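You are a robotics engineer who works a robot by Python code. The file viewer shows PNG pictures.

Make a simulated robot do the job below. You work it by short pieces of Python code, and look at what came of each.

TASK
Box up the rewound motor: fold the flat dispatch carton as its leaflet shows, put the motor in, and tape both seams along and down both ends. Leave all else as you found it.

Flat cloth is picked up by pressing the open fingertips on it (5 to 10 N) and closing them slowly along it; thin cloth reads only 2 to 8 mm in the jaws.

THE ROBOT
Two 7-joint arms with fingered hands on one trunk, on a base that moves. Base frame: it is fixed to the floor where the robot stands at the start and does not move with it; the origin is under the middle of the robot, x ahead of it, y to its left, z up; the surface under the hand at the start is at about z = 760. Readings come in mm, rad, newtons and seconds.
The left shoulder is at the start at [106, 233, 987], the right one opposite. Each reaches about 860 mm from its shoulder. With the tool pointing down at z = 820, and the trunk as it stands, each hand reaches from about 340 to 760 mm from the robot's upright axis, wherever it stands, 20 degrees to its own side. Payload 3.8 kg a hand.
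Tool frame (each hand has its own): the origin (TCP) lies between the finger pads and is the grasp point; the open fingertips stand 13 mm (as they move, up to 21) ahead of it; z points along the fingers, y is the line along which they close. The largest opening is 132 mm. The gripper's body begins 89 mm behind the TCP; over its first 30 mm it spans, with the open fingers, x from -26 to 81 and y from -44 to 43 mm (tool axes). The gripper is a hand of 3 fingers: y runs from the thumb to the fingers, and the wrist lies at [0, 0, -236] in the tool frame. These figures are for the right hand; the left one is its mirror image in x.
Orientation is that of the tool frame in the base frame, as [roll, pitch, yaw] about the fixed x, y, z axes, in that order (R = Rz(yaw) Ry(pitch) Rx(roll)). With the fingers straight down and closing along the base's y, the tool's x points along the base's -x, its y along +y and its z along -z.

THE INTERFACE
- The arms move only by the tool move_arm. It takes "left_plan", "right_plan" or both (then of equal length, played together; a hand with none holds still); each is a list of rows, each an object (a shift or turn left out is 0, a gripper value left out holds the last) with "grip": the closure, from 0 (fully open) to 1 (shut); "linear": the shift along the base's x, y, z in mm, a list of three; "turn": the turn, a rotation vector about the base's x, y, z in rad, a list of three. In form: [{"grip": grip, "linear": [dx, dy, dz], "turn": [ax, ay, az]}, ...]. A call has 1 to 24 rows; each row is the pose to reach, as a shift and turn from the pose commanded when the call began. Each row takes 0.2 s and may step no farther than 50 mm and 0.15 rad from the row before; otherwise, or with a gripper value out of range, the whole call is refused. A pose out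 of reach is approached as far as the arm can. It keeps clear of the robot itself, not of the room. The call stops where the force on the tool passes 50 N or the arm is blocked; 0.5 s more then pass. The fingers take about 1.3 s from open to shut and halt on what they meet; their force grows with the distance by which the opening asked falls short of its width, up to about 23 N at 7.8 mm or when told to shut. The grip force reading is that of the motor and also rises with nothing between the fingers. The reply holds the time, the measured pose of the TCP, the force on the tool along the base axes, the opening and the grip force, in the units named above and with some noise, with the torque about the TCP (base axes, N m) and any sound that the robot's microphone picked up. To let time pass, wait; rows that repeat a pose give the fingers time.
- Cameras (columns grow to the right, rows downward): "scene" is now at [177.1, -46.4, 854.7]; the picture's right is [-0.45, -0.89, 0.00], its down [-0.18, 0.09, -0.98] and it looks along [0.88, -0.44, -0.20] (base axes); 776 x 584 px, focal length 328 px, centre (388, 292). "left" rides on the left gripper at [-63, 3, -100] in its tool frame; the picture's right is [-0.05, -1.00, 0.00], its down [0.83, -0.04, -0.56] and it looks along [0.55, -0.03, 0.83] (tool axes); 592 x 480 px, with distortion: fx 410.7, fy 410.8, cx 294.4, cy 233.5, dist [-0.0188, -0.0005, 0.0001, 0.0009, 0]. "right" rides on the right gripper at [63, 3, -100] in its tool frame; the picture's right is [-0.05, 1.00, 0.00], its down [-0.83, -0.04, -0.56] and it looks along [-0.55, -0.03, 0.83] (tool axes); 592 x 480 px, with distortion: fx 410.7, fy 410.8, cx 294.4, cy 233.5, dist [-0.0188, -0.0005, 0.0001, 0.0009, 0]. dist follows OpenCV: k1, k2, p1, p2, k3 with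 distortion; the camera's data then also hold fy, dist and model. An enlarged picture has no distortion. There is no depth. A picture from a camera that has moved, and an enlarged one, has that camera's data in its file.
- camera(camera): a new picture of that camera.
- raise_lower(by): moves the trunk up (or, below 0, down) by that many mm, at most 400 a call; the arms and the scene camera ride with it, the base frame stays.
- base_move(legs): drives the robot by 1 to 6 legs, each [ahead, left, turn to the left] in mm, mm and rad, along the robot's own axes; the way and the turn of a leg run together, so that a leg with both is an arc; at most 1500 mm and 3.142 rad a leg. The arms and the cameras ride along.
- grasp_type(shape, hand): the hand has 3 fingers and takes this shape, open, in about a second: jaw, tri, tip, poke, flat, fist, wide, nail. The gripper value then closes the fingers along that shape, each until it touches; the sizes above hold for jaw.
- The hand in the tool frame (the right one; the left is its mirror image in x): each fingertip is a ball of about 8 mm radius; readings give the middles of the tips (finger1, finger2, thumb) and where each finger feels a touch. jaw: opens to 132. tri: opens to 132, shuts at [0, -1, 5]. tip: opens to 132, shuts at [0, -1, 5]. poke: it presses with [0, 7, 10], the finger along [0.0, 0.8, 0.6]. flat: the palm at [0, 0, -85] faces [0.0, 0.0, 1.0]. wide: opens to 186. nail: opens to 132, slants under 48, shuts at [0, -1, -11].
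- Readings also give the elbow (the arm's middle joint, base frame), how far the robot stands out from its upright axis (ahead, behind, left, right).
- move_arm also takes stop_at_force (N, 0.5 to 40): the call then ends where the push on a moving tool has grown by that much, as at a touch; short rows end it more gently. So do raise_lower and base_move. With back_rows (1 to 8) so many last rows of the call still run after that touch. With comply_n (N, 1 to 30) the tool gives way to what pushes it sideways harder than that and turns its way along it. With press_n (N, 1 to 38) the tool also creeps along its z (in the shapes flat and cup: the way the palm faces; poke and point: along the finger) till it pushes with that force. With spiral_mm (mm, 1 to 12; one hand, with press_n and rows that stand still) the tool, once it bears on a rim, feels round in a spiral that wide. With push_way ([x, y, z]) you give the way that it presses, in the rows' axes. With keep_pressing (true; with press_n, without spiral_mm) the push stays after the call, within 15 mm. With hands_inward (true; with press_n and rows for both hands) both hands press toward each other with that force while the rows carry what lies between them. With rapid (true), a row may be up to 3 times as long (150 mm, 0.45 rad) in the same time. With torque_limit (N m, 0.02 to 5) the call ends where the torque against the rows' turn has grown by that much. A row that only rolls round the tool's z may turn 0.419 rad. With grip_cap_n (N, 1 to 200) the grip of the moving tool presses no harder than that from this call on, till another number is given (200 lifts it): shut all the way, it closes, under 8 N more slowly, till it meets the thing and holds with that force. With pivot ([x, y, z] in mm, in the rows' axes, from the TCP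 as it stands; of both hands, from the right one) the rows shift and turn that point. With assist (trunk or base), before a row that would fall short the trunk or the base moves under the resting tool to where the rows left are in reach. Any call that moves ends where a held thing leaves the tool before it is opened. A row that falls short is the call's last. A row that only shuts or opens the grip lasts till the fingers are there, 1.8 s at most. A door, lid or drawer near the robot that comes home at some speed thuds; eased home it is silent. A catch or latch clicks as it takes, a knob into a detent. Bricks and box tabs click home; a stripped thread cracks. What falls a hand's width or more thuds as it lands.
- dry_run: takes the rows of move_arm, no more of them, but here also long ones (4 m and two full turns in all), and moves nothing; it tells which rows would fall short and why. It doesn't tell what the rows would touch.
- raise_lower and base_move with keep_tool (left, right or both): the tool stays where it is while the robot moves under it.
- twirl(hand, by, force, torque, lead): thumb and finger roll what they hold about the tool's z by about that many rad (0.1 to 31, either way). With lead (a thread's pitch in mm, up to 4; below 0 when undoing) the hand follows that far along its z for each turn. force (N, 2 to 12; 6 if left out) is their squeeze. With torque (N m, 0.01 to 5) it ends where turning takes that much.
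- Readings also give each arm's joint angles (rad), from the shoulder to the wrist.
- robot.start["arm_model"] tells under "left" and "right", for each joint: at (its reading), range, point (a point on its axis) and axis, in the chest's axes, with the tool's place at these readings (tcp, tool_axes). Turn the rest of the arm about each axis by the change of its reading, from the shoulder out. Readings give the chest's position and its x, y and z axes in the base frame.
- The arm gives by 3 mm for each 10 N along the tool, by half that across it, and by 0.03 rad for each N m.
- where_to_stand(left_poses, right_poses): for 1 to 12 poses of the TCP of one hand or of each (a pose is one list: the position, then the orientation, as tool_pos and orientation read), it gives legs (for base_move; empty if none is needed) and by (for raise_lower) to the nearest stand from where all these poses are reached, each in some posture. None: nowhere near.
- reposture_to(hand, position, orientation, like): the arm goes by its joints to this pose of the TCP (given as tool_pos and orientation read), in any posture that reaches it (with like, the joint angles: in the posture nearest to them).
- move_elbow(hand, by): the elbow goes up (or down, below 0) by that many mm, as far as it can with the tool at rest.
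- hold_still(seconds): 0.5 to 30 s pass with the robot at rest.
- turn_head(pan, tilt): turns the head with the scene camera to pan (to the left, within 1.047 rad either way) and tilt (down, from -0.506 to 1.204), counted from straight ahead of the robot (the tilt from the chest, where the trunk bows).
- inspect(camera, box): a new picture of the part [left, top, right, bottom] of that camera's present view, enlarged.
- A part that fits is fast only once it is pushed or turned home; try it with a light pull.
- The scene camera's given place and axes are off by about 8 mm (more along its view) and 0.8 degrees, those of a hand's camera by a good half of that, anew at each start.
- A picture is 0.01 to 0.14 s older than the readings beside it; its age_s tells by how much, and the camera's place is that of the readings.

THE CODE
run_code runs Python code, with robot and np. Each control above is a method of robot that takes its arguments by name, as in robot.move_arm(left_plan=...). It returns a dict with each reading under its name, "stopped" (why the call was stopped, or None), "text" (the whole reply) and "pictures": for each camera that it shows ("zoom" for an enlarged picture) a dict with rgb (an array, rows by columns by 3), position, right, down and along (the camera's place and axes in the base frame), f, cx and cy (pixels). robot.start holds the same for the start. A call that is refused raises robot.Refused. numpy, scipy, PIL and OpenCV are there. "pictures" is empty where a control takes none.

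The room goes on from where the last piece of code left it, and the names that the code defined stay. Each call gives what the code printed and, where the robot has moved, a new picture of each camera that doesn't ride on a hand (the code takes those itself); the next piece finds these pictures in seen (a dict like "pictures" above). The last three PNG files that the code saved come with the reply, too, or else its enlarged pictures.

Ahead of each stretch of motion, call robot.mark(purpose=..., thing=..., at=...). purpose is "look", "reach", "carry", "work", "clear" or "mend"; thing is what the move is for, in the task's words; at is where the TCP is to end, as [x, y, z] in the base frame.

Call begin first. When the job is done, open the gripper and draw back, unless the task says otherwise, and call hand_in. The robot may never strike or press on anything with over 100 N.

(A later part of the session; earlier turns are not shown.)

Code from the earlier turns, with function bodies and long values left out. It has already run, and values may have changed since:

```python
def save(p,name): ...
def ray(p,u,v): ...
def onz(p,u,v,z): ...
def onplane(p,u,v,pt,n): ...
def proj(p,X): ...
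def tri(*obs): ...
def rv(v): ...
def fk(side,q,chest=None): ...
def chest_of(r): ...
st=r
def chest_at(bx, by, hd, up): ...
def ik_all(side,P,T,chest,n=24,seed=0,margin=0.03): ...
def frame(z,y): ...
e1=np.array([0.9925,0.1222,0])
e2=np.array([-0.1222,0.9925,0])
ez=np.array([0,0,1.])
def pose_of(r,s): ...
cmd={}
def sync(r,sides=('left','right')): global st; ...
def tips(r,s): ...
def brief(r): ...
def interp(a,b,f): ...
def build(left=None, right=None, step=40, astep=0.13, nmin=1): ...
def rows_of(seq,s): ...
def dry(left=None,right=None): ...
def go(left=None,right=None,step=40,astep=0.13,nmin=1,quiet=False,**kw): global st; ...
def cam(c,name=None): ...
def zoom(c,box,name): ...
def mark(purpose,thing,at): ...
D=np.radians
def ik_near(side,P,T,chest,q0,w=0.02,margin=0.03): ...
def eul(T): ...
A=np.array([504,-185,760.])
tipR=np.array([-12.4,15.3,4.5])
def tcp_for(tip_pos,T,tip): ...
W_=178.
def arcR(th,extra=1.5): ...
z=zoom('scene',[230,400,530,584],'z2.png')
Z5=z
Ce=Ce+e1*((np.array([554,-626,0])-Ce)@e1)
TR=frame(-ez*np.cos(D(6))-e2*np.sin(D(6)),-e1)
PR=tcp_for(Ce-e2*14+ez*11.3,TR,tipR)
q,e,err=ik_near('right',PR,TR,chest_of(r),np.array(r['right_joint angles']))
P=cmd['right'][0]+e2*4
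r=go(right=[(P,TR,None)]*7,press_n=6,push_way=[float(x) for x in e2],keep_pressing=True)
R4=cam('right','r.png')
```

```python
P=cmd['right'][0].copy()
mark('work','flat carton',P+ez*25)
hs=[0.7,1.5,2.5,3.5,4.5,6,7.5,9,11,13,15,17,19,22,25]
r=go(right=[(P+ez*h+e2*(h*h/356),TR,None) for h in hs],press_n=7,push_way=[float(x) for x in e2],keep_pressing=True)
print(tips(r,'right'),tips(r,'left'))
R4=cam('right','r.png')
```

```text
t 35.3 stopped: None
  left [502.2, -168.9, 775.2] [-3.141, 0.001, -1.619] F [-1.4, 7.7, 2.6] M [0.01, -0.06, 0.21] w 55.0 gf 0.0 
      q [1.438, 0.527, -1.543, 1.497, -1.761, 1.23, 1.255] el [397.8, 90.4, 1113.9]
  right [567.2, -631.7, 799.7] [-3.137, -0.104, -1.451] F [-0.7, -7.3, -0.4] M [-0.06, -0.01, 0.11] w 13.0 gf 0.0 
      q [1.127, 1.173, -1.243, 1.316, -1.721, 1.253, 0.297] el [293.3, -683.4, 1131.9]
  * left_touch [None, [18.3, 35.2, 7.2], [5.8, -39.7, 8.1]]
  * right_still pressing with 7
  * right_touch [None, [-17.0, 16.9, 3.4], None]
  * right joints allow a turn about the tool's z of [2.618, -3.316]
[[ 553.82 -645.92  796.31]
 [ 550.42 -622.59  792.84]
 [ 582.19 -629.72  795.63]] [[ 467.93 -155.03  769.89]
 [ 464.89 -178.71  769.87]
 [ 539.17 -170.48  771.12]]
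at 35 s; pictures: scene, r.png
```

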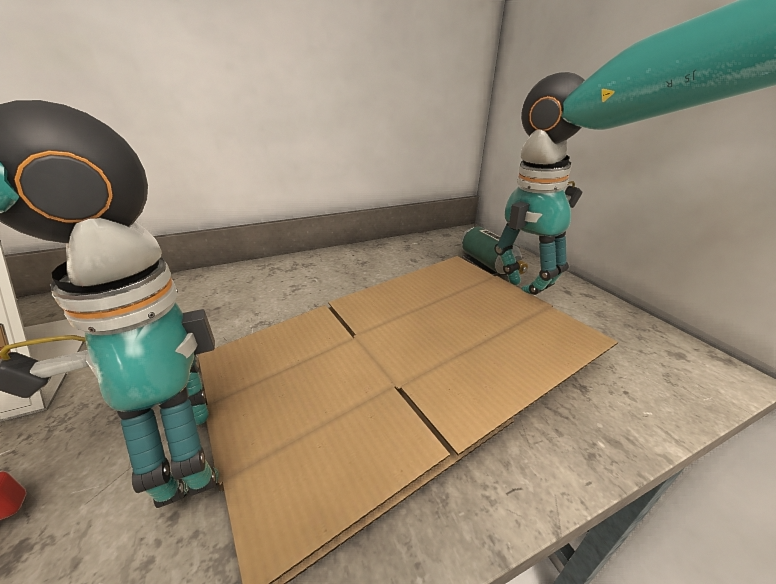

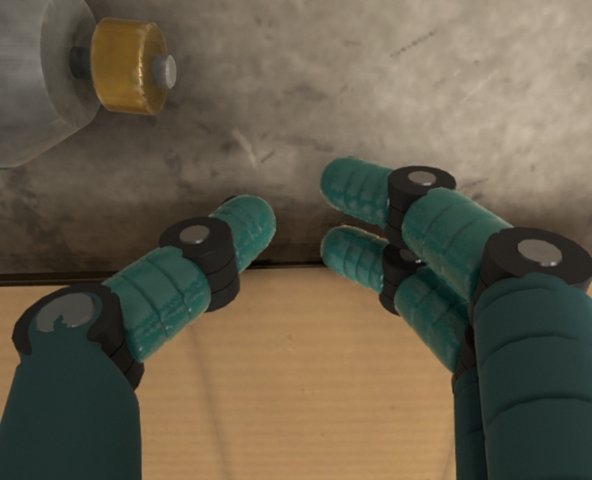

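```python
z=zoom('scene',[330,320,630,545],'z1.png')
```

```text
at 35 s; pictures: z1.png
```

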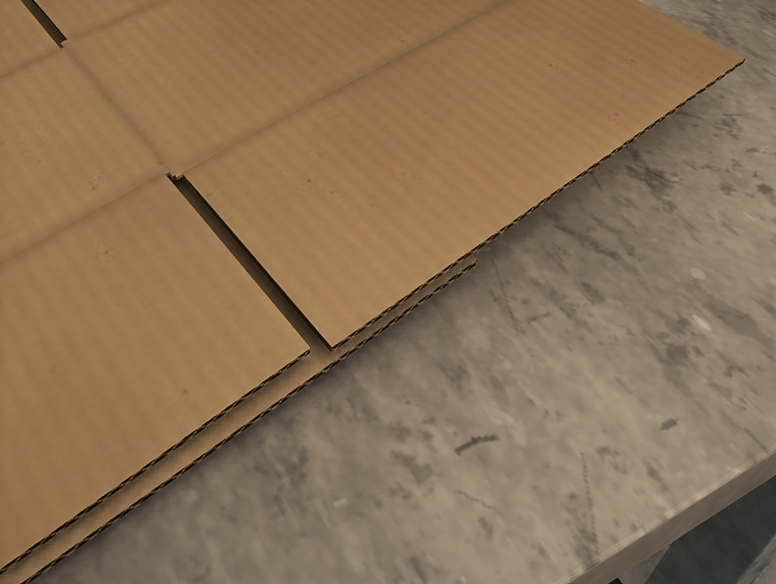

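```python
Z6=z
pt=np.array([388.5,-380,0])
def show(p,pts):
    for n,(u,v) in pts.items():
        X=onplane(p,u,v,pt,e1); print(n,X,'e2',round((X-A)@e2,1))
print('before'); show(Z5,dict(topS_top=(577,256),topS_bot=(578,261),topL_top=(598,253),botB_top=(590,269),botB_bot=(590,274),botD_top=(735,174),botD_bot=(735,180)))
print('now'); show(Z6,dict(topS_top=(309,350),topL_top=(331,347),botB_top=(322,362),botD_top=(475,262),C=(744,60)))
from PIL import Image
def crop(p,box,k,name): 
    im=Image.fromarray(np.asarray(p['rgb']).astype(np.uint8)).crop(box); im.resize((im.width*k,im.height*k),Image.LANCZOS).save(name)
crop(Z5,(520,150,760,330),4,'z1.png'); crop(Z6,(260,230,500,410),4,'z2.png')
```

```text
before
topS_top [ 387.39 -370.96  772.14] e2 -170.3
topS_bot [ 387.51 -371.96  768.3 ] e2 -171.3
topL_top [ 388.75 -382.01  764.23] e2 -181.4
botB_top [ 388.41 -379.28  756.84] e2 -178.7
botB_bot [ 388.48 -379.82  753.22] e2 -179.2
botD_top [ 398.27 -459.35  751.08] e2 -259.4
botD_bot [ 398.45 -460.84  746.1 ] e2 -260.9
now
topS_top [ 386.76 -365.84  780.24] e2 -165.2
topL_top [ 388.13 -377.    772.3 ] e2 -176.4
botB_top [ 387.72 -373.66  766.31] e2 -173.0
botD_top [ 397.81 -455.61  761.45] e2 -255.6
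C [ 422.01 -652.14  775.11] e2 -453.6
at 35 s; pictures: z1.png, z2.png
```

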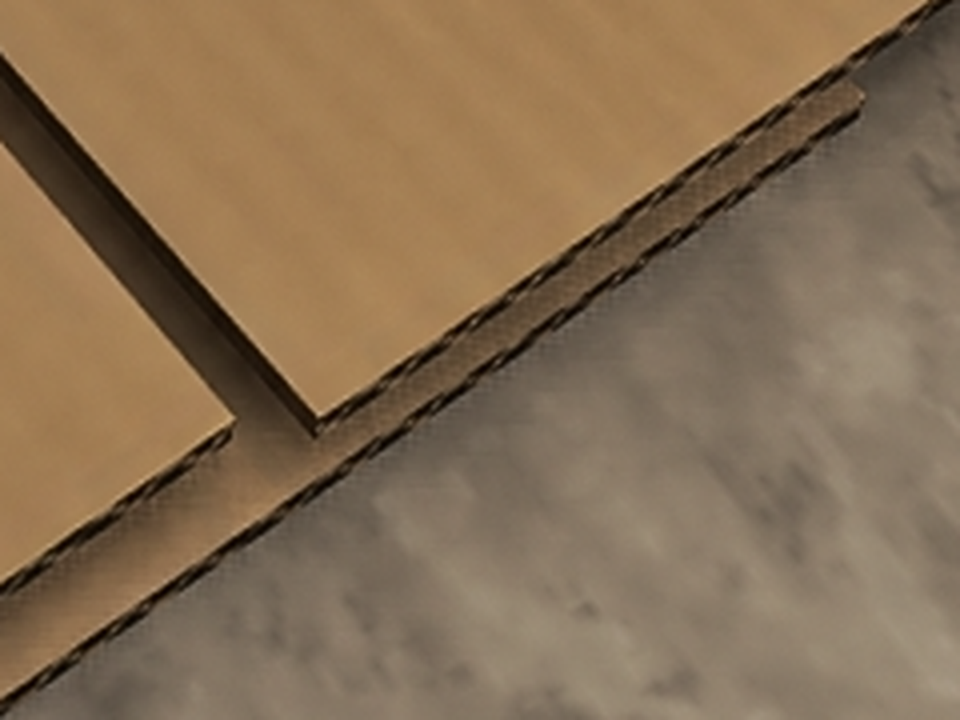

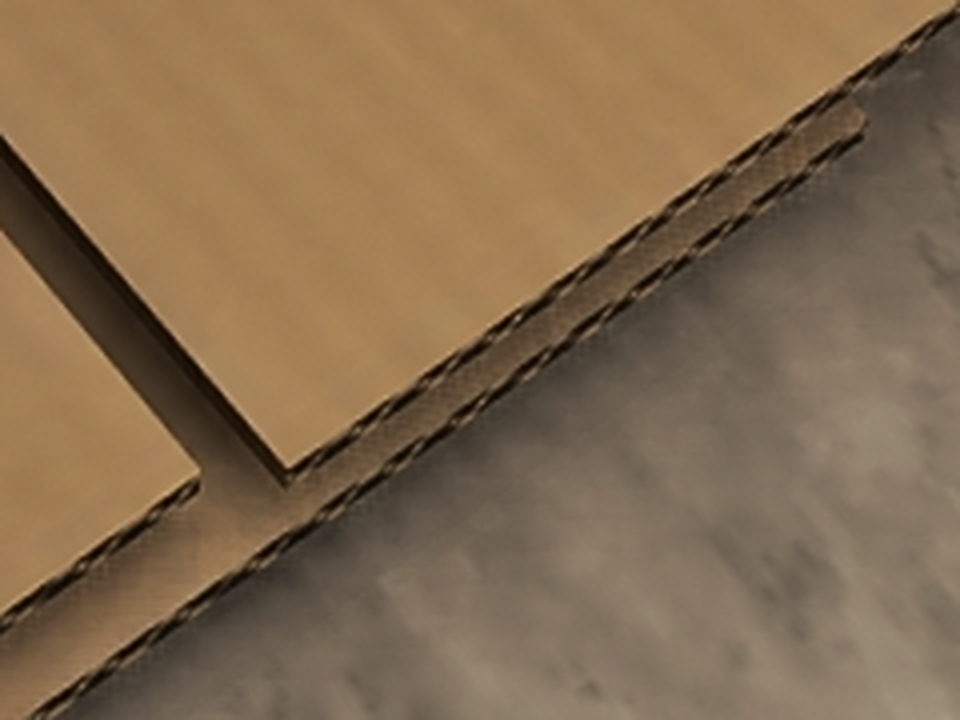

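```python
P=pose_of(st,'right')[0]; sync(st,('right',))
mark('work','flat carton',P+ez*15)
hs=[1,2,3,4,5,6,7.5,9,10.5,12,13.5,15,15,15]
r=go(right=[(P+ez*h+e2*(h*0.08),TR,None) for h in hs],press_n=15,push_way=[float(x) for x in e2],keep_pressing=True)
print(tips(r,'right'),tips(r,'left'))
z=zoom('scene',[330,300,650,540],'z1.png'); L4=cam('left','l.png')
```

```text
t 38.3 stopped: None
  left [503.8, -165.5, 775.0] [-3.141, 0.01, -1.611] F [-1.2, 12.5, 4.0] M [0.07, -0.07, 0.28] w 55.1 gf 0.0 
      q [1.438, 0.532, -1.545, 1.499, -1.763, 1.236, 1.26] el [398.2, 93.9, 1115.5]
  right [565.4, -622.6, 816.7] [3.138, -0.113, -1.448] F [1.8, -13.1, 0.6] M [-0.06, 0.07, 0.23] w 12.3 gf 0.0 
      q [1.154, 1.185, -1.239, 1.361, -1.723, 1.297, 0.33] el [290.1, -683.8, 1145.6]
  * left_mean force [-1.1, 12.69, 4.17]
  * left_touch [None, [16.9, 35.8, 8.4], [6.2, -40.3, 8.7]]
  * right_mean force [0.98, -12.37, 1.18]
  * right_still pressing with 15
  * right_touch [None, [-17.5, 16.1, 2.8], None]
  * right joints allow a turn about the tool's z of [2.618, -3.316]
[[ 552.03 -636.88  813.55]
 [ 549.39 -613.01  810.52]
 [ 580.36 -620.63  812.5 ]] [[ 469.42 -151.85  769.8 ]
 [ 466.57 -175.56  769.56]
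 [ 540.78 -166.75  770.92]]
at 38 s; pictures: scene, z1.png, l.png
```

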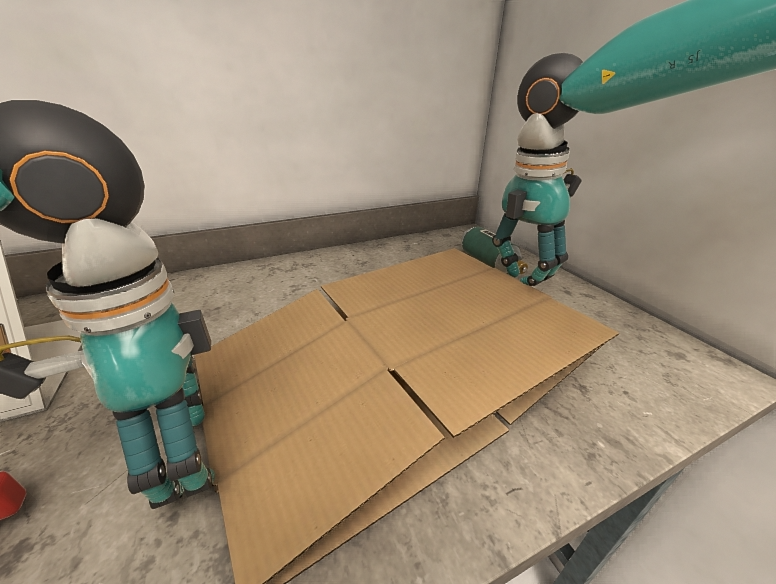

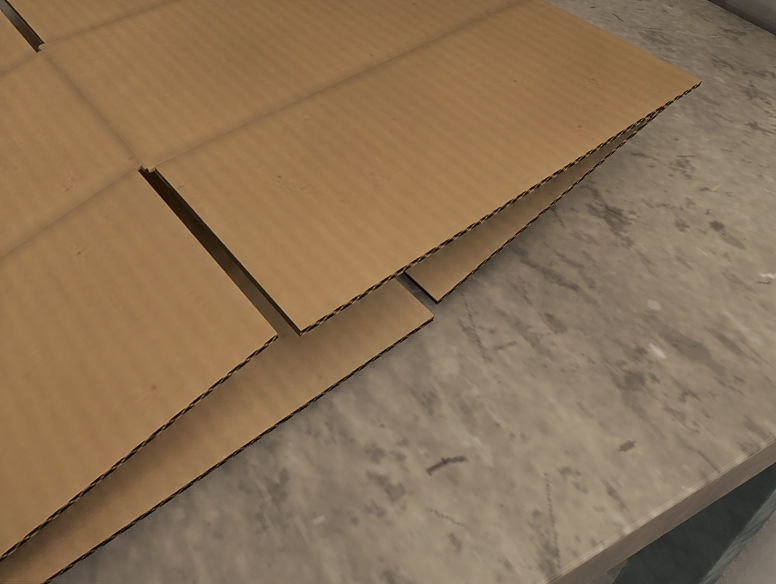

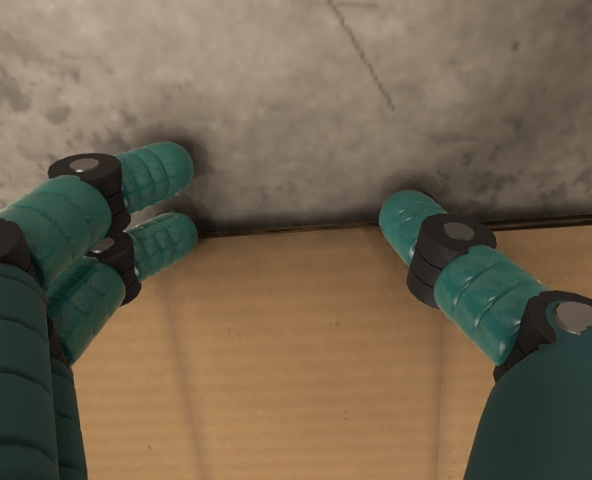

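```python
P15=cmd['right'][0].copy(); th0=15.3
def arc2(th,drop=0): return P15+e2*W_*(np.cos(D(th0))-np.cos(D(th)))+ez*(W_*(np.sin(D(th))-np.sin(D(th0)))-drop)
ths=np.linspace(18,60,13)
mark('work','flat carton',arc2(60,7))
r=go(right=[(arc2(t,7*(t-th0)/45),TR,None) for t in ths],stop_at_force=12)
print(tips(r,'right'),tips(r,'left'))
R4=cam('right','r.png')
```

```text
t 42.3 stopped: stopped in row 9 (right hand): the force on the tool changed by as much as was asked; the commanded pose now lies on the row's line, as far along as the tool got
  left [502.5, -164.1, 775.4] [3.141, 0.014, -1.608] F [-0.5, 2.7, 1.1] M [0.04, 0.02, -0.04] w 56.3 gf 0.1 
      q [1.44, 0.536, -1.545, 1.499, -1.759, 1.239, 1.262] el [402.8, 94.8, 1115.6]
  right [562.8, -587.4, 887.2] [-3.141, -0.104, -1.444] F [1.7, -2.8, 0.7] M [-0.03, 0.01, 0.09] w 11.7 gf 0.1 
      q [1.255, 1.241, -1.196, 1.513, -1.681, 1.438, 0.431] el [294.4, -688.6, 1176.8]
  * left_touch [None, [16.4, 35.0, 7.8], [6.9, -39.0, 8.2]]
  * right_touch [None, [-15.7, 18.5, 9.3], None]
  * right joints allow a turn about the tool's z of [2.618, -3.316]
  * stopped in row 9 (right hand) the force on the tool changed by as much as was asked; the commanded pose now lies on the row's line, as far along as the tool got
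[[ 549.51 -601.71  883.87]
 [ 545.45 -578.56  879.51]
 [ 577.76 -585.32  883.07]] [[ 468.08 -150.54  770.29]
 [ 465.29 -174.25  769.96]
 [ 540.69 -165.07  771.98]]
at 42 s; pictures: scene, r.png
```

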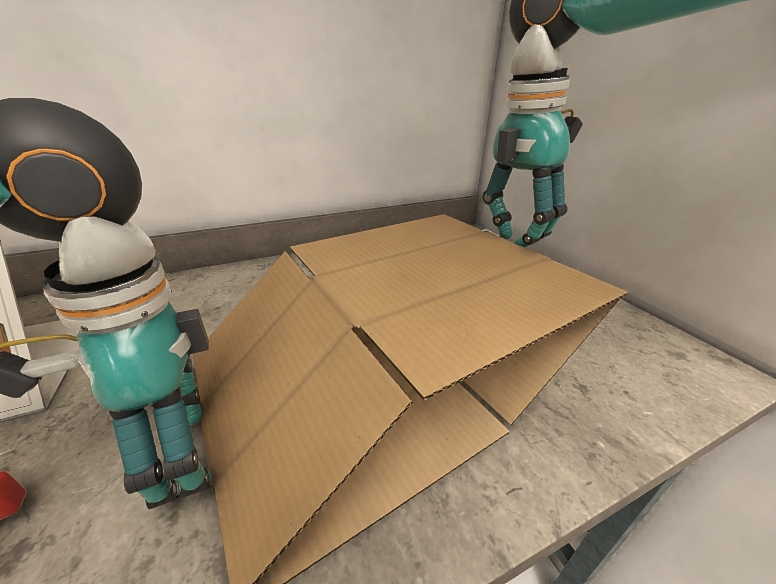

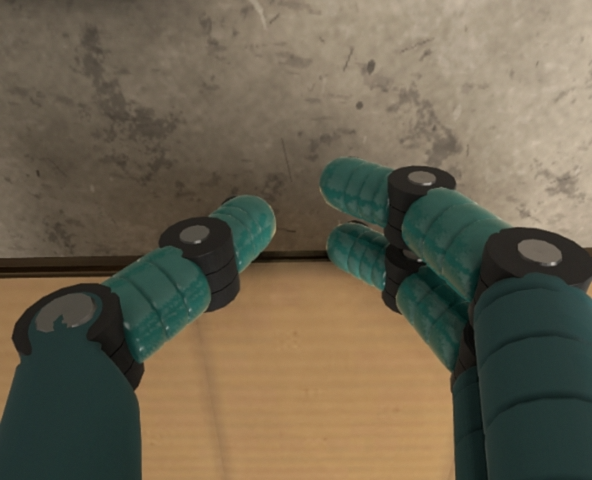

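```python
P40=cmd['right'][0].copy(); th0=39; W_=179
def arc3(th): return P40+e2*W_*(np.cos(D(th0))-np.cos(D(th)))+ez*(W_*(np.sin(D(th))-np.sin(D(th0))))
ths=np.linspace(41,70,14)
mark('work','flat carton',arc3(70))
r=go(right=[(arc3(t),TR,None) for t in ths],press_n=3,push_way=[0,0,-1])
print(arc3(70),tips(r,'right'),tips(r,'left'))
R4=cam('right','r.png')
```

```text
t 45.6 stopped: None
  left [502.4, -160.2, 774.3] [-3.141, 0.017, -1.606] F [-1.1, 7.8, 0.8] M [0.07, -0.07, -0.01] w 55.4 gf 0.0 
      q [1.438, 0.538, -1.548, 1.501, -1.761, 1.241, 1.262] el [399.9, 97.1, 1113.9]
  right [553.3, -509.8, 941.2] [3.141, -0.104, -1.444] F [2.0, -5.4, 8.8] M [0.08, 0.11, 0.11] w 12.2 gf 0.1 
      q [1.37, 1.182, -1.161, 1.648, -1.648, 1.583, 0.635] el [314.6, -669.1, 1191.5]
  * left_touch [None, [16.4, 35.1, 7.1], [6.9, -38.5, 6.5]]
  * right_touch [None, [-16.4, 14.5, 9.1], None]
  * right joints allow a turn about the tool's z of [2.269, -3.665]
[ 553.28 -510.1   942.76] [[ 540.   -524.11  937.89]
 [ 537.76 -500.25  934.18]
 [ 568.25 -507.72  937.05]] [[ 467.96 -146.69  769.19]
 [ 465.22 -170.41  768.78]
 [ 539.78 -161.35  770.52]]
at 46 s; pictures: scene, r.png
```

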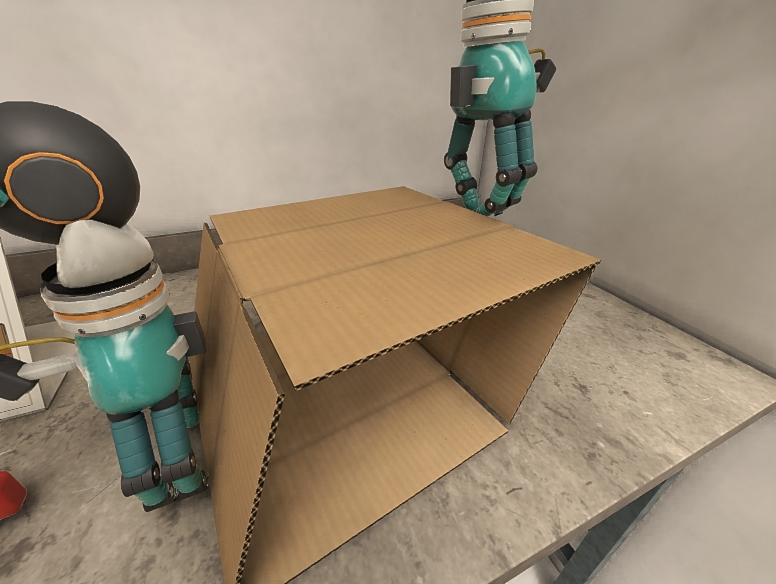

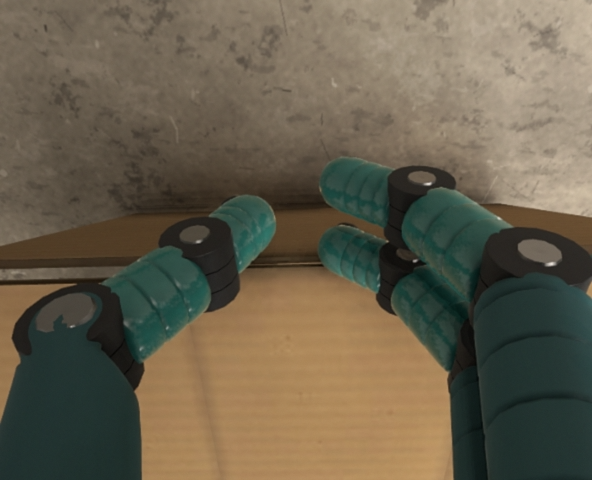

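```python
S4=seen['scene']
Dn=onz(S4,508,430,763.5); print('D near corner',Dn,(Dn-A)@e1,(Dn-A)@e2)
Dh=onz(S4,451,374,763.5); print('D hinge near',Dh,(Dh-A)@e1,(Dh-A)@e2)
for n,(u,v),off1 in (('Cnear',(598,263),-140),('Bnear',(298,387),-140),('Bh',(246,298),-51),('Bhf',(219,247),51),('Bfar',(211,214),140),('Cfar',(404,186),140),('Ch',(517,229),-51)):
    X=onz(S4,u,v,932); print(n,X,round((X-A)@e1,1),round((X-A)@e2,1))
t=tips(st,'right')[1]; print('tip',(t-A)@e1,(t-A)@e2,t[2]); t=tips(st,'left'); print((t-A)@e1,(t-A)@e2)
```

```text
D near corner [ 390.96 -440.97  763.5 ] -143.46971921733618 -240.23791622175045
D hinge near [ 478.9  -433.94  763.5 ] -55.33697099062333 -244.00499797795774
Cnear [ 399.45 -503.56  932.  ] -142.7 -303.4
Bnear [ 373.86 -251.64  932.  ] -137.3 -50.2
Bh [ 468.57 -237.37  932.  ] -41.6 -47.6
Bhf [ 570.29 -224.16  932.  ] 61.0 -47.0
Bfar [ 676.17 -219.59  932.  ] 166.7 -55.4
Cfar [ 694.39 -480.56  932.  ] 152.8 -316.6
Ch [ 487.16 -500.86  932.  ] -55.3 -311.4
tip -5.012579380349489 -317.0161694131401 934.1835766104431
[-31.09 -36.7   38.41] [42.43 19.22 19.1 ]
at 46 s; pictures: none, as the robot has not moved
```

```python
sync(st)
P68=cmd['right'][0].copy(); th0=68.3; W_=178.6
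def arc4(th): return P68+e2*W_*(np.cos(D(th0))-np.cos(D(th)))+ez*(W_*(np.sin(D(th))-np.sin(D(th0))))
PLm,TLm=cmd['left']; tl=np.array(st['left_fingertips'][1]); b0=PLm+TLm@tl
def leftpose(th):
    f=(th-th0)/(112-th0); lam=45*f; h=1+50*f**1.2
    gap=4+2*min(1,f*4) if f>0.1 else 40*f
    zc=b0[2]+h-763.3; rho=11.3
    d=(zc-rho*np.cos(D(th)))/np.sin(D(th)); y=-d*np.cos(D(th))+rho*np.sin(D(th))-10.0
    T=rv(-e1*D(lam))@TLm; b=b0+e2*(y+gap)+ez*h
    return b-T@tl,T
ths=np.linspace(71,112,15)
for t in ths[::3]:
    P,T=leftpose(t); print(round(t),P,'cam',P+T@np.array([-81,0,-100]))
print(leftpose(112)[0],arc4(112))
TR2=frame(-ez,-e1)
tr=np.array(st['right_fingertips'][1]); PRm,TRm=cmd['right']
dry(left=[leftpose(t)+(None,) for t in ths],right=[(arc4(t),TRm,None) for t in ths])
```

```text
71 [ 502.17 -158.37  776.79] cam [504.32 -74.34 874.24]
80 [ 501.73 -154.73  784.1 ] cam [502.12 -56.52 867.26]
89 [ 501.39 -152.02  792.84] cam [500.34 -42.03 859.64]
97 [ 500.67 -146.11  802.42] cam [498.49 -27.05 851.21]
106 [ 499.46 -136.34  812.63] cam [496.53 -11.12 842.19]
[ 498.33 -127.18  819.73] [ 537.05 -377.86  940.85]
DRY: every row is in reach
left fingertips at the last pose, as now bent (base frame): [[465.0, -126.0, 804.0], [462.0, -143.0, 820.0], [536.0, -134.0, 821.0]]
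right fingertips at the last pose, as now bent (base frame): [[523.0, -391.0, 932.0], [521.0, -367.0, 930.0], [552.0, -375.0, 932.0]]
at 46 s; pictures: scene
```

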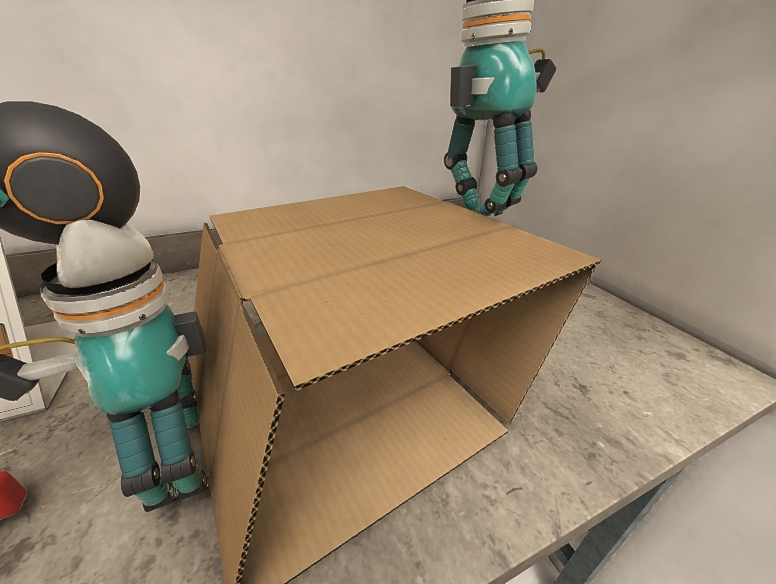

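```python
mark('work','flat carton',arc4(112))
r=go(left=[leftpose(t)+(None,) for t in ths]+[leftpose(112)+(None,)]*4,right=[(arc4(t),TRm,None) for t in ths]+[(arc4(112),TRm,None)]*4)
print(tips(r,'right'),tips(r,'left'))
R4=cam('right','r.png')
```

```text
t 49.5 stopped: None
  left [498.9, -131.2, 819.5] [-2.982, -0.761, -1.674] F [-0.3, 0.4, -1.3] M [0.02, 0.01, -0.04] w 55.8 gf 0.1 
      q [1.016, 1.0, -1.218, 1.773, -1.419, 0.639, 0.646] el [301.8, 256.6, 1079.7]
  right [538.6, -376.6, 936.3] [-3.141, -0.102, -1.444] F [1.2, -0.5, -0.1] M [-0.05, 0.0, 0.04] w 13.1 gf 0.1 
      q [1.45, 0.918, -1.185, 1.703, -1.679, 1.648, 0.953] el [369.3, -597.3, 1178.1]
  * left_mean force [-0.25, 1.28, -1.46]
  * left_touch [None, [17.2, 36.1, 12.2], [5.5, -41.0, 13.6]]
  * right_mean force [0.16, -1.51, 0.15]
  * right_touch [None, [-17.5, 14.7, 10.5], None]
  * left joints allow a turn about the tool's z of [3.665, -4.363]
  * right joints allow a turn about the tool's z of [2.094, -3.84]
[[ 525.3  -390.9   932.95]
 [ 522.04 -367.63  929.74]
 [ 553.56 -374.51  932.17]] [[ 465.61 -126.34  803.28]
 [ 461.95 -143.5   819.48]
 [ 536.39 -133.49  821.02]]
at 50 s; pictures: scene, r.png
```

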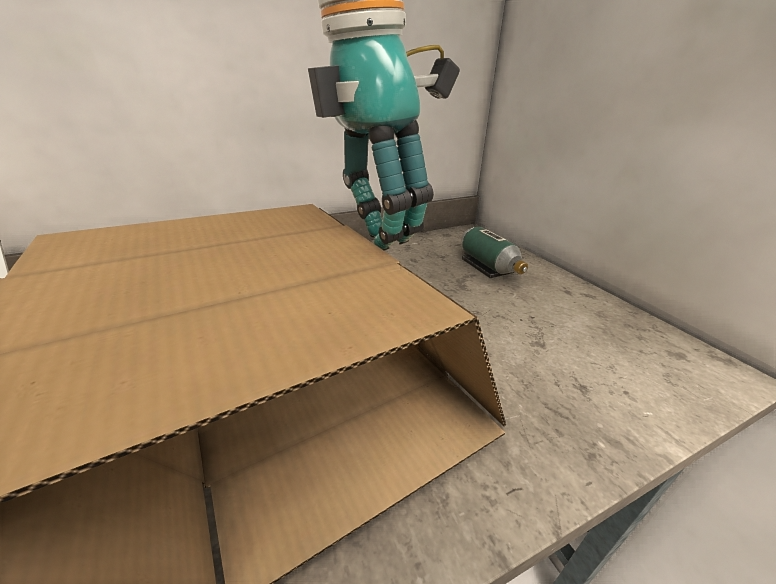

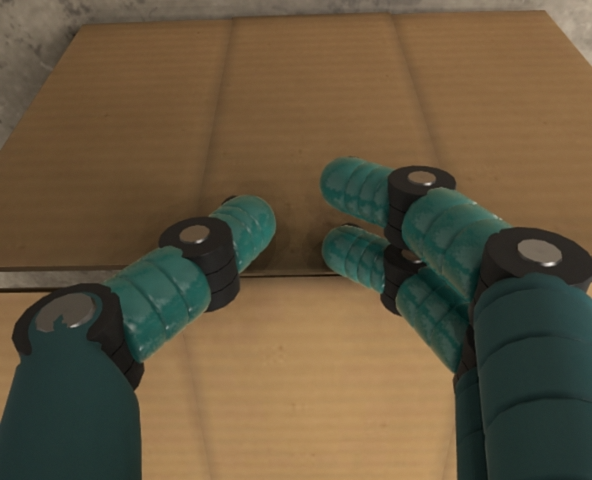

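```python
sync(st)
P=cmd['right'][0]
mark('clear','flat carton',P-e2*95)
r=go(right=[(P-e2*95,None,None)],step=12)
print(tips(r,'right'))
R4=cam('right','r.png')
```

```text
t 51.7 stopped: None
  left [498.9, -131.2, 819.4] [-2.982, -0.761, -1.674] F [-0.2, 0.1, -0.3] M [0.01, 0.01, -0.01] w 55.8 gf 0.2 
      q [1.016, 1.0, -1.218, 1.773, -1.419, 0.639, 0.646] el [301.8, 256.6, 1079.7]
  right [549.2, -471.8, 934.6] [3.14, -0.101, -1.443] F [0.3, -0.6, 0.3] M [-0.02, 0.0, 0.01] w 13.5 gf 0.0 
      q [1.375, 1.112, -1.157, 1.686, -1.667, 1.599, 0.738] el [331.7, -653.6, 1182.6]
  * right_touch [None, [-19.9, 31.4, -10.8], None]
  * right joints allow a turn about the tool's z of [2.269, -3.665]
[[ 535.91 -486.11  931.27]
 [ 532.61 -462.84  928.08]
 [ 564.15 -469.7   930.44]]
at 52 s; pictures: scene, r.png
```

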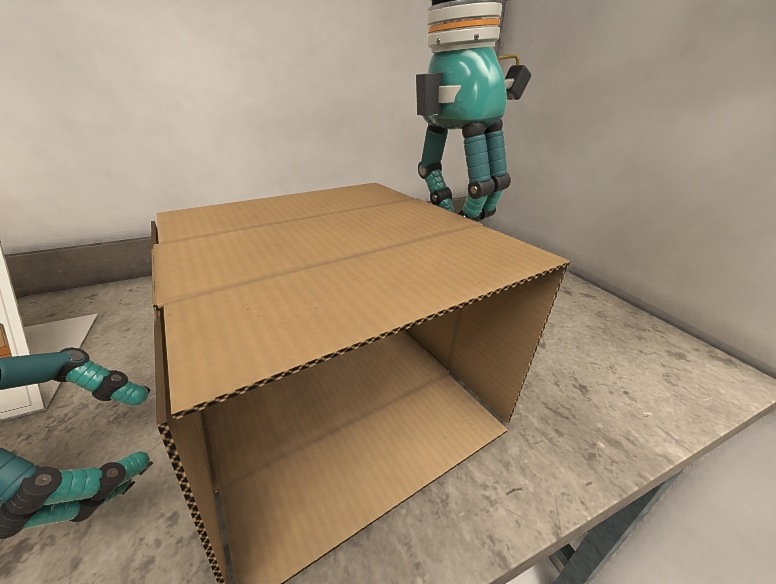

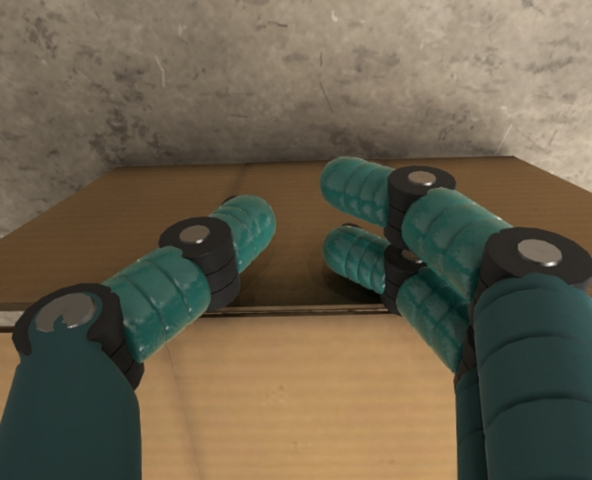

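```python
P=cmd['right'][0]
mark('clear','flat carton',P-e2*55-ez*15)
r=go(right=[(P-e2*55-ez*15,None,None)]+[(None,None,None)]*3,step=11)
print(tips(r,'right'))
R4=cam('right','r.png')
```

```text
t 53.7 stopped: None
  left [498.9, -131.3, 819.4] [-2.982, -0.761, -1.674] F [-0.4, -0.2, 0.5] M [-0.02, -0.01, -0.02] w 55.8 gf 0.1 
      q [1.016, 1.0, -1.218, 1.773, -1.419, 0.639, 0.646] el [301.8, 256.6, 1079.7]
  right [554.9, -527.0, 919.9] [3.14, -0.103, -1.445] F [-0.2, 0.1, 0.2] M [0.0, 0.03, 0.03] w 13.1 gf 0.1 
      q [1.316, 1.192, -1.154, 1.625, -1.676, 1.545, 0.595] el [308.6, -676.3, 1178.5]
  * left_mean force [0.18, -0.19, -0.05]
  * right_mean force [0.25, -0.39, -0.27]
  * right joints allow a turn about the tool's z of [2.443, -3.491]
[[ 541.58 -541.29  916.59]
 [ 538.33 -518.02  913.36]
 [ 569.85 -524.93  915.74]]
at 54 s; pictures: scene, r.png
```

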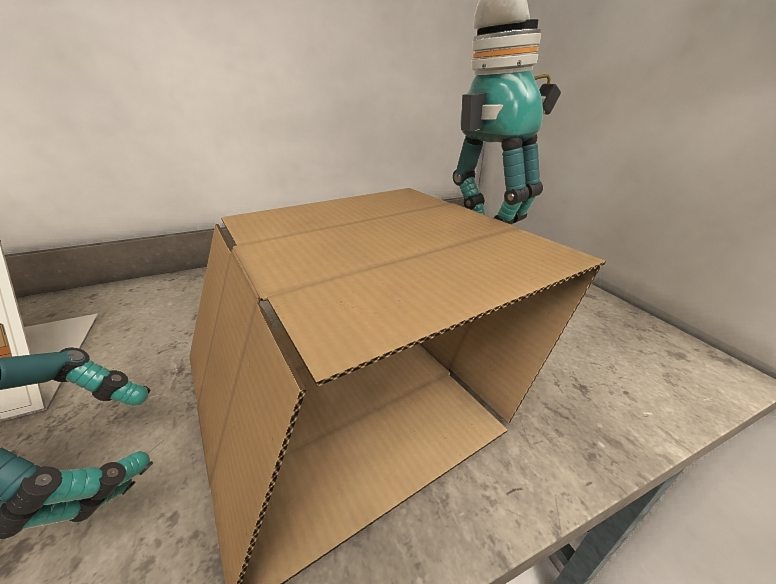

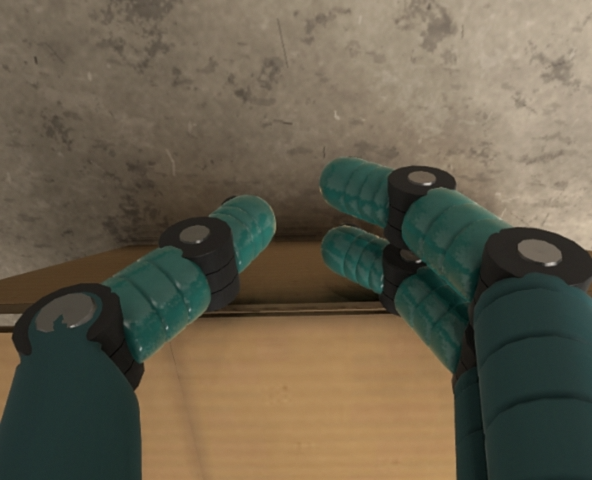

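```python
sync(st)
TRm=cmd['right'][1]; tr=np.array([-12.4,15.3,4.5])
t_now=tips(st,'right')[1]; c1=(t_now-A)@e1
def tipR_at(th,r_=168,gap=0):
    y=-244+r_*(-np.cos(D(th)))-(11.3+gap)*np.sin(D(th)); z=763.3+r_*np.sin(D(th))-(11.3+gap)*np.cos(D(th))
    X=A+e1*c1+e2*y; X[2]=z; return X-TRm@tr
print(cmd['right'][0],tipR_at(66),tipR_at(132))
PL,TLm=cmd['left']
ths=list(np.linspace(72,132,16))+[132]*4
def lp(th):
    f=np.clip((th-106)/22,0,1); return (PL+e2*75*f+ez*30*f,TLm,None)
mark('work','flat carton',tipR_at(132))
r=go(left=[lp(t) for t in ths],right=[(tipR_at(t),TRm,None) for t in ths])
R4=cam('right','r.png'); L4=cam('left','l.png')
```

```text
[ 554.9 -527.   919.9] [ 553.54 -515.9   917.91] [ 531.21 -334.6   901.44]
t 57.8 stopped: None
  left [488.9, -58.1, 848.1] [-2.982, -0.761, -1.674] F [-0.2, -0.5, 0.8] M [0.0, -0.03, 0.03] w 55.8 gf 0.0 
      q [0.932, 1.199, -1.107, 1.84, -1.227, 0.716, 0.449] el [260.9, 300.8, 1110.8]
  right [531.1, -333.0, 902.7] [3.14, -0.103, -1.443] F [-0.4, -1.2, 0.2] M [0.01, -0.01, 0.01] w 12.6 gf 0.0 
      q [1.433, 0.792, -1.229, 1.665, -1.735, 1.613, 1.031] el [385.0, -568.7, 1151.8]
  * left_mean force [-0.05, -0.13, -0.33]
  * right_mean force [0.1, -0.45, 0.37]
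  * right_touch [None, [-15.4, 12.6, 15.6], None]
  * left joints allow a turn about the tool's z of [3.491, -4.189]
  * right joints allow a turn about the tool's z of [1.92, -4.014]
at 58 s; pictures: scene, r.png, l.png
```

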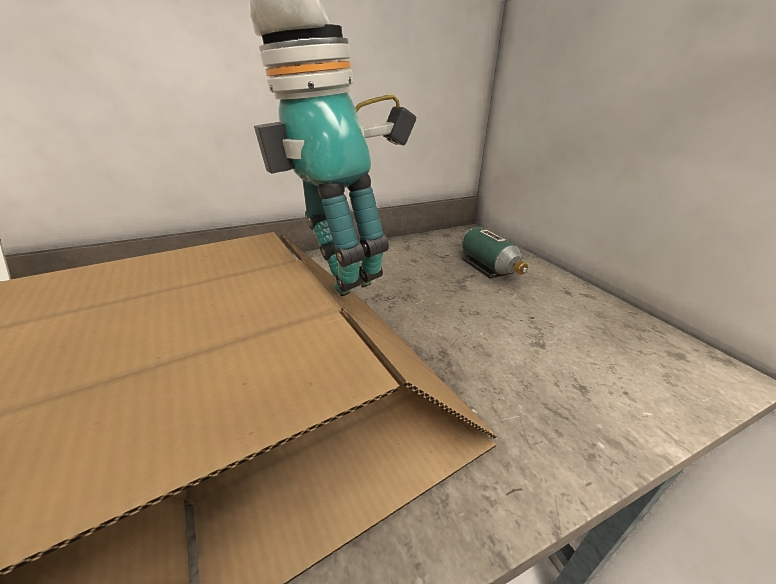

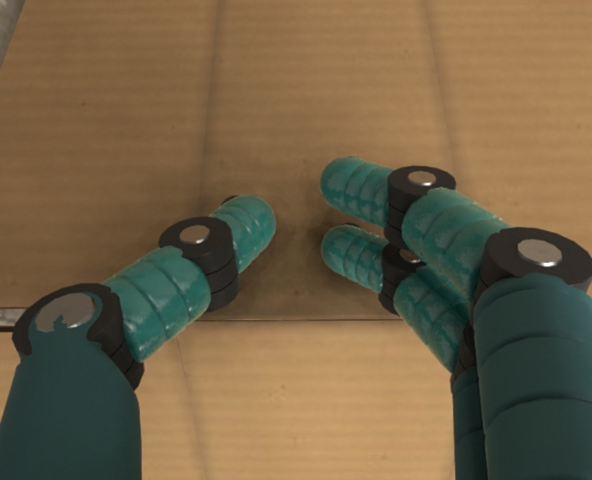

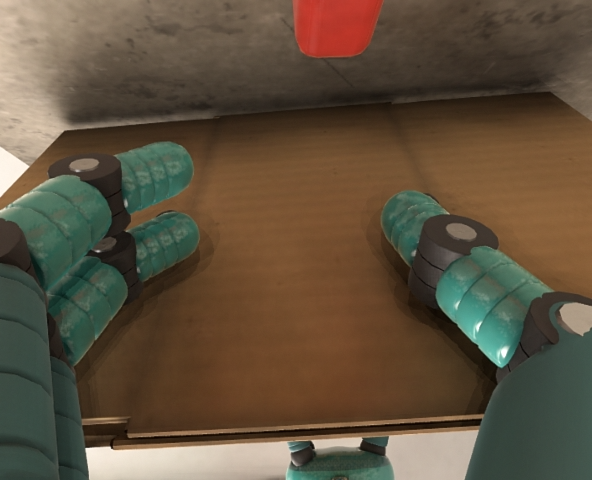

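```python
S5=seen['scene']
Dn=onz(S5,496,444,763.5); print('D',Dn,(Dn-A)@e1,(Dn-A)@e2)
t_now=tips(st,'right')[1]; dy=(t_now-A)@e2-((Dn-A)@e2-3.5); dz=t_now[2]-763.3
print('theta',180-np.degrees(np.arctan2(dz,dy))+np.degrees(np.arcsin(13/np.hypot(dy,dz))))
ths=list(np.linspace(128,84,11))
mark('clear','flat carton',tipR_at(84))
r=go(right=[(tipR_at(t),TRm,None) for t in ths])
R4=cam('right','r.png'); L4=cam('left','l.png')
```

```text
D [ 384.88 -420.33  763.5 ] -146.97997610132057 -219.00580818881454
theta 126.81522945344145
t 60.4 stopped: None
  left [488.9, -58.3, 848.2] [-2.982, -0.761, -1.674] F [-0.3, 0.4, 0.0] M [-0.02, 0.03, 0.0] w 55.8 gf 0.0 
      q [0.932, 1.199, -1.107, 1.84, -1.227, 0.716, 0.449] el [260.9, 300.8, 1110.8]
  right [548.2, -465.6, 935.5] [3.141, -0.101, -1.445] F [1.4, -0.2, 0.9] M [0.0, -0.04, 0.03] w 12.1 gf 0.1 
      q [1.379, 1.101, -1.159, 1.689, -1.669, 1.602, 0.75] el [330.6, -655.4, 1183.5]
  * right joints allow a turn about the tool's z of [2.269, -3.665]
at 60 s; pictures: scene, r.png, l.png
```

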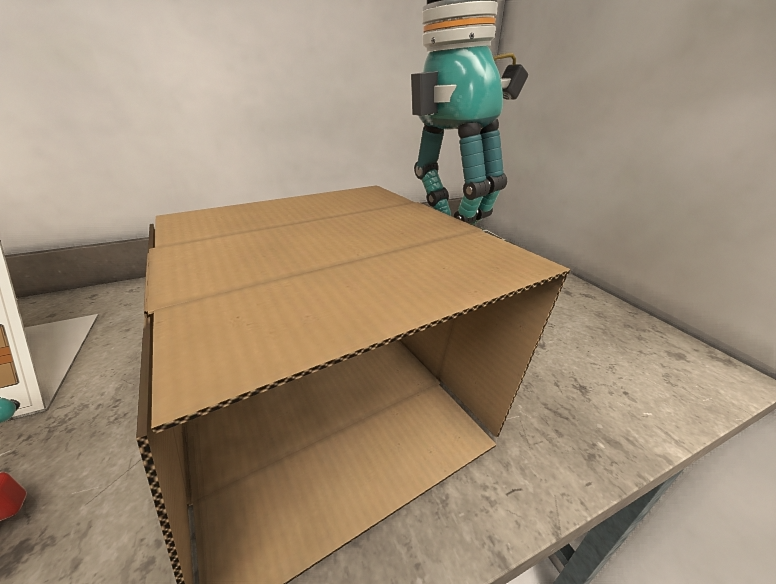

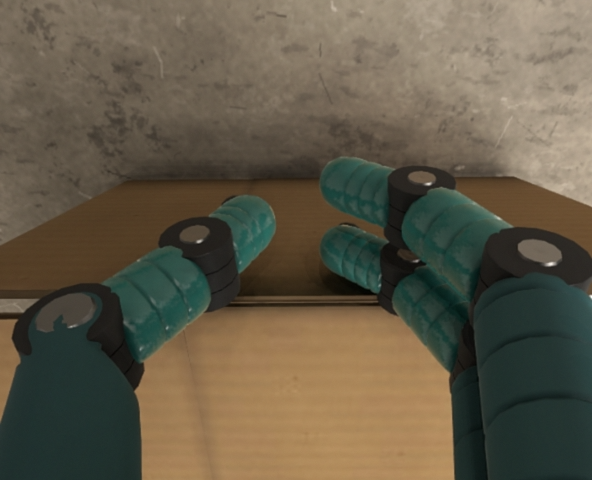

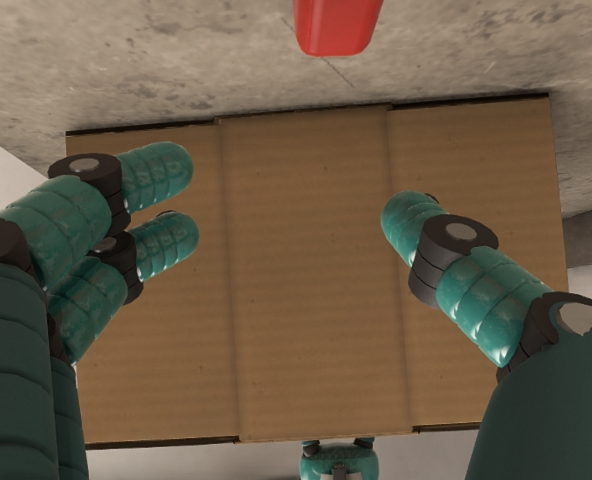

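```python
b=onz(R4,300,179,761); print('wall foot',b,(b-A)@e2, onz(R4,125,181,761),onz(R4,513,178,761))
o,d=ray(R4,300,297)
# top corner of the side wall: 179 from the foot
from scipy.optimize import brentq
f=lambda s: np.hypot((o+d*s-b)@e2,(o+d*s-b)[2])-179
c=o+d*brentq(f,50,200); print('corner',c,(c-A)@e2,'theta',np.degrees(np.arctan2(c[2]-b[2],-(c-b)@e2)))
w=c-b; w-=e1*(w@e1); w/=np.linalg.norm(w); n=np.cross(e1,w); t=tips(st,'right')[1]; print('tip dist',(t-b)@n,'along',(t-b)@w)
for u,v in ((66,132),(549,94),(216,118),(390,103)): print(onz(L4,u,v,762))
```

```text
wall foot [ 542.21 -414.77  761.  ] -232.7166970454408 [ 669.8  -403.48  761.  ] [ 388.6  -427.67  761.  ]
corner [ 545.14 -440.82  938.07] -258.92971003494455 theta 81.57924283864506
tip dist 15.923898890239244 along 172.84936470795452
[ 368.21 -165.25  762.  ]
[ 646.78 -148.48  762.  ]
[ 455.13 -158.32  762.  ]
[ 553.79 -150.92  762.  ]
at 60 s; pictures: none, as the robot has not moved
```

```python
yw=D(4.5); f1=np.array([np.cos(yw),np.sin(yw),0]); f2=np.array([-np.sin(yw),np.cos(yw),0])
ch=chest_at(-60,-280,0,200)
qL=np.array(st['left_joint angles']); qR=np.array(st['right_joint angles'])
for pitch,PLx,PRx in ((12,[330,-160,860],[350,-420,860]),(12,[388,-155,850],[408,-415,850]),(57,[440,-155,1010],[450,-415,1010]),(102,[500,-160,1020],[500,-420,1020])):
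    zt=f1*np.cos(D(pitch))-ez*np.sin(D(pitch))
    print('pitch',pitch)
    for side,P,T in (('left',PLx,frame(zt,f2)),('right',PRx,frame(zt,-f2))):
        o=[a for a in sorted(ik_all(side,np.array(P,float),T,ch,n=14),key=lambda a:a[1][2]) if a[0][5]>0 and a[0][0]>-0.3]
        for q,e in o[::2]: print('   ',side,q,e.round())
```

```text
pitch 12
    left [-0.11  0.25 -0.75  2.19  2.04  0.94 -0.49] [-117.   23.  864.]
pitch 12
    left [ 0.01  0.21 -0.64  2.06  2.16  0.88 -0.52] [-73.  13. 855.]
    right [ 0.13  0.46 -0.67  2.07  2.36  0.84 -0.43] [ -30. -648.  876.]
pitch 57
    left [ 1.12  0.66 -0.63  2.08 -2.42  1.98 -0.38] [ 241.   85. 1060.]
    left [ 1.43  0.92 -1.04  2.09 -2.15  1.66 -0.1 ] [ 249.  125. 1169.]
    right [ 1.    0.57 -0.43  2.07 -2.5   1.98 -0.71] [ 224. -636. 1020.]
    right [ 1.24  0.91 -0.81  2.09 -2.2   1.67 -0.4 ] [ 233. -698. 1124.]
    right [ 1.54  1.06 -1.2   2.1  -2.07  1.4  -0.23] [ 231. -710. 1211.]
pitch 102
    left [ 1.62  0.51 -0.88  0.84 -1.72  1.98 -0.83] [ 295.  -12. 1187.]
    left [ 1.63  0.51 -0.91  0.84 -1.69  1.96 -0.83] [ 295.  -11. 1190.]
    left [ 1.8   0.59 -1.4   0.85 -1.26  1.75 -0.85] [ 291.   -5. 1239.]
    left [ 2.16  0.46 -2.44  0.84 -0.33  1.44 -1.15] [ 272.  -64. 1319.]
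    right [ 1.64  0.56 -0.96  0.87 -1.67  1.96 -1.  ] [ 293. -561. 1194.]
    right [ 1.74  0.61 -1.26  0.87 -1.41  1.83 -1.  ] [ 291. -566. 1224.]
    right [ 1.82  0.63 -1.47  0.87 -1.23  1.74 -1.03] [ 289. -564. 1246.]
    right [ 1.88  0.63 -1.62  0.87 -1.11  1.69 -1.05] [ 287. -560. 1261.]
at 60 s; pictures: none, as the robot has not moved
```

```python
def Tf(pitch,y,f=None):
    f=f1 if f is None else f
    return frame(f*np.cos(D(pitch))-ez*np.sin(D(pitch)),y)
sync(st)
def tipR_at(th,Dy,r_=168,gap=0):
    y=Dy+r_*(-np.cos(D(th)))-(12.5+gap)*np.sin(D(th)); z=763.3+r_*np.sin(D(th))-(12.5+gap)*np.cos(D(th))
    X=A+e1*c1+e2*y; X[2]=z; return X-TRm@tr
L_a=cmd['left']; L_b=(np.array([450,-70,1005.]),Tf(55,f2))
n=20; ths=np.r_[np.linspace(82,135,16),[135]*4]
Lw=[]
for i in range(n):
    f=min(1,(i+1)/16); P,T=interp(L_a,L_b,f); P=P.copy(); P[2]=848+157*min(1,(i+1)/6); Lw.append((P,T,0.7))
Rw=[(tipR_at(t,-229+6*np.clip((t-100)/30,0,1)),TRm,None) for t in ths]
print(cmd['right'][0],Rw[0][0],Rw[-1][0])
dry(left=Lw,right=Rw)
```

```text
[ 548.2 -465.6  935.5] [ 546.46 -458.44  933.65] [ 527.92 -307.87  896.66]
DRY: every row is in reach
left fingertips at the last pose, as now bent (base frame): [[460.0, -32.0, 1009.0], [441.0, -34.0, 996.0], [456.0, -105.0, 1003.0]]
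right fingertips at the last pose, as now bent (base frame): [[514.0, -322.0, 894.0], [512.0, -298.0, 891.0], [542.0, -306.0, 893.0]]
at 60 s; pictures: scene
```

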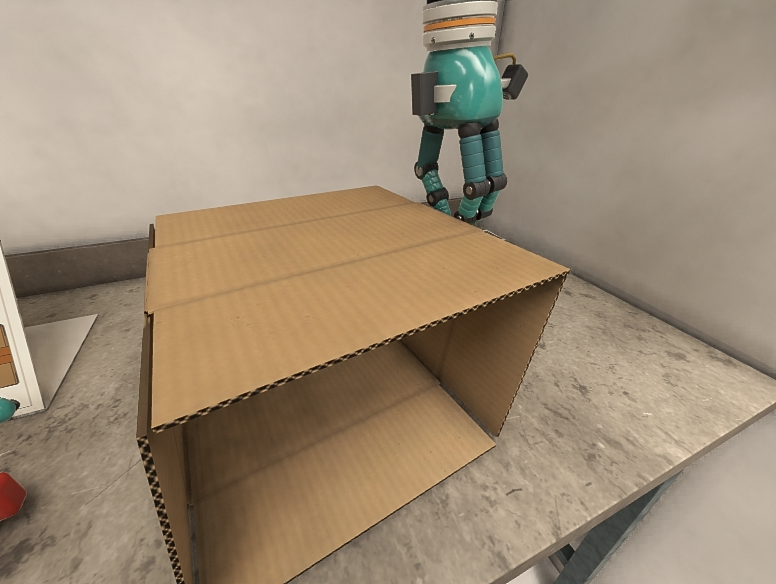

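```python
mark('work','flat carton',Rw[-1][0])
r=go(left=Lw,right=Rw,astep=0.149,step=45)
R4=cam('right','r.png'); S5=cam('scene')
```

```text
t 64.5 stopped: None
  left [451.2, -68.6, 1006.9] [-3.138, 0.61, -3.062] F [-0.4, 0.3, -0.4] M [-0.02, 0.02, -0.03] w 40.6 gf 0.1 
      q [1.67, 1.037, -1.356, 2.496, -2.086, 1.621, 0.346] el [356.7, 214.6, 1243.0]
  right [527.5, -307.5, 897.3] [3.14, -0.103, -1.445] F [0.0, 0.0, 0.1] M [0.03, -0.02, -0.02] w 12.2 gf 0.0 
      q [1.449, 0.728, -1.246, 1.644, -1.742, 1.611, 1.077] el [387.2, -545.4, 1151.2]
  * left_mean force [-0.2, 0.09, 0.07]
  * right_mean force [-0.01, -0.54, 0.37]
  * right_touch [None, [-16.2, 14.0, 15.5], None]
  * left joints allow a turn about the tool's z of [4.014, -2.793]
  * right joints allow a turn about the tool's z of [2.094, -4.014]
at 65 s; pictures: scene, r.png
```

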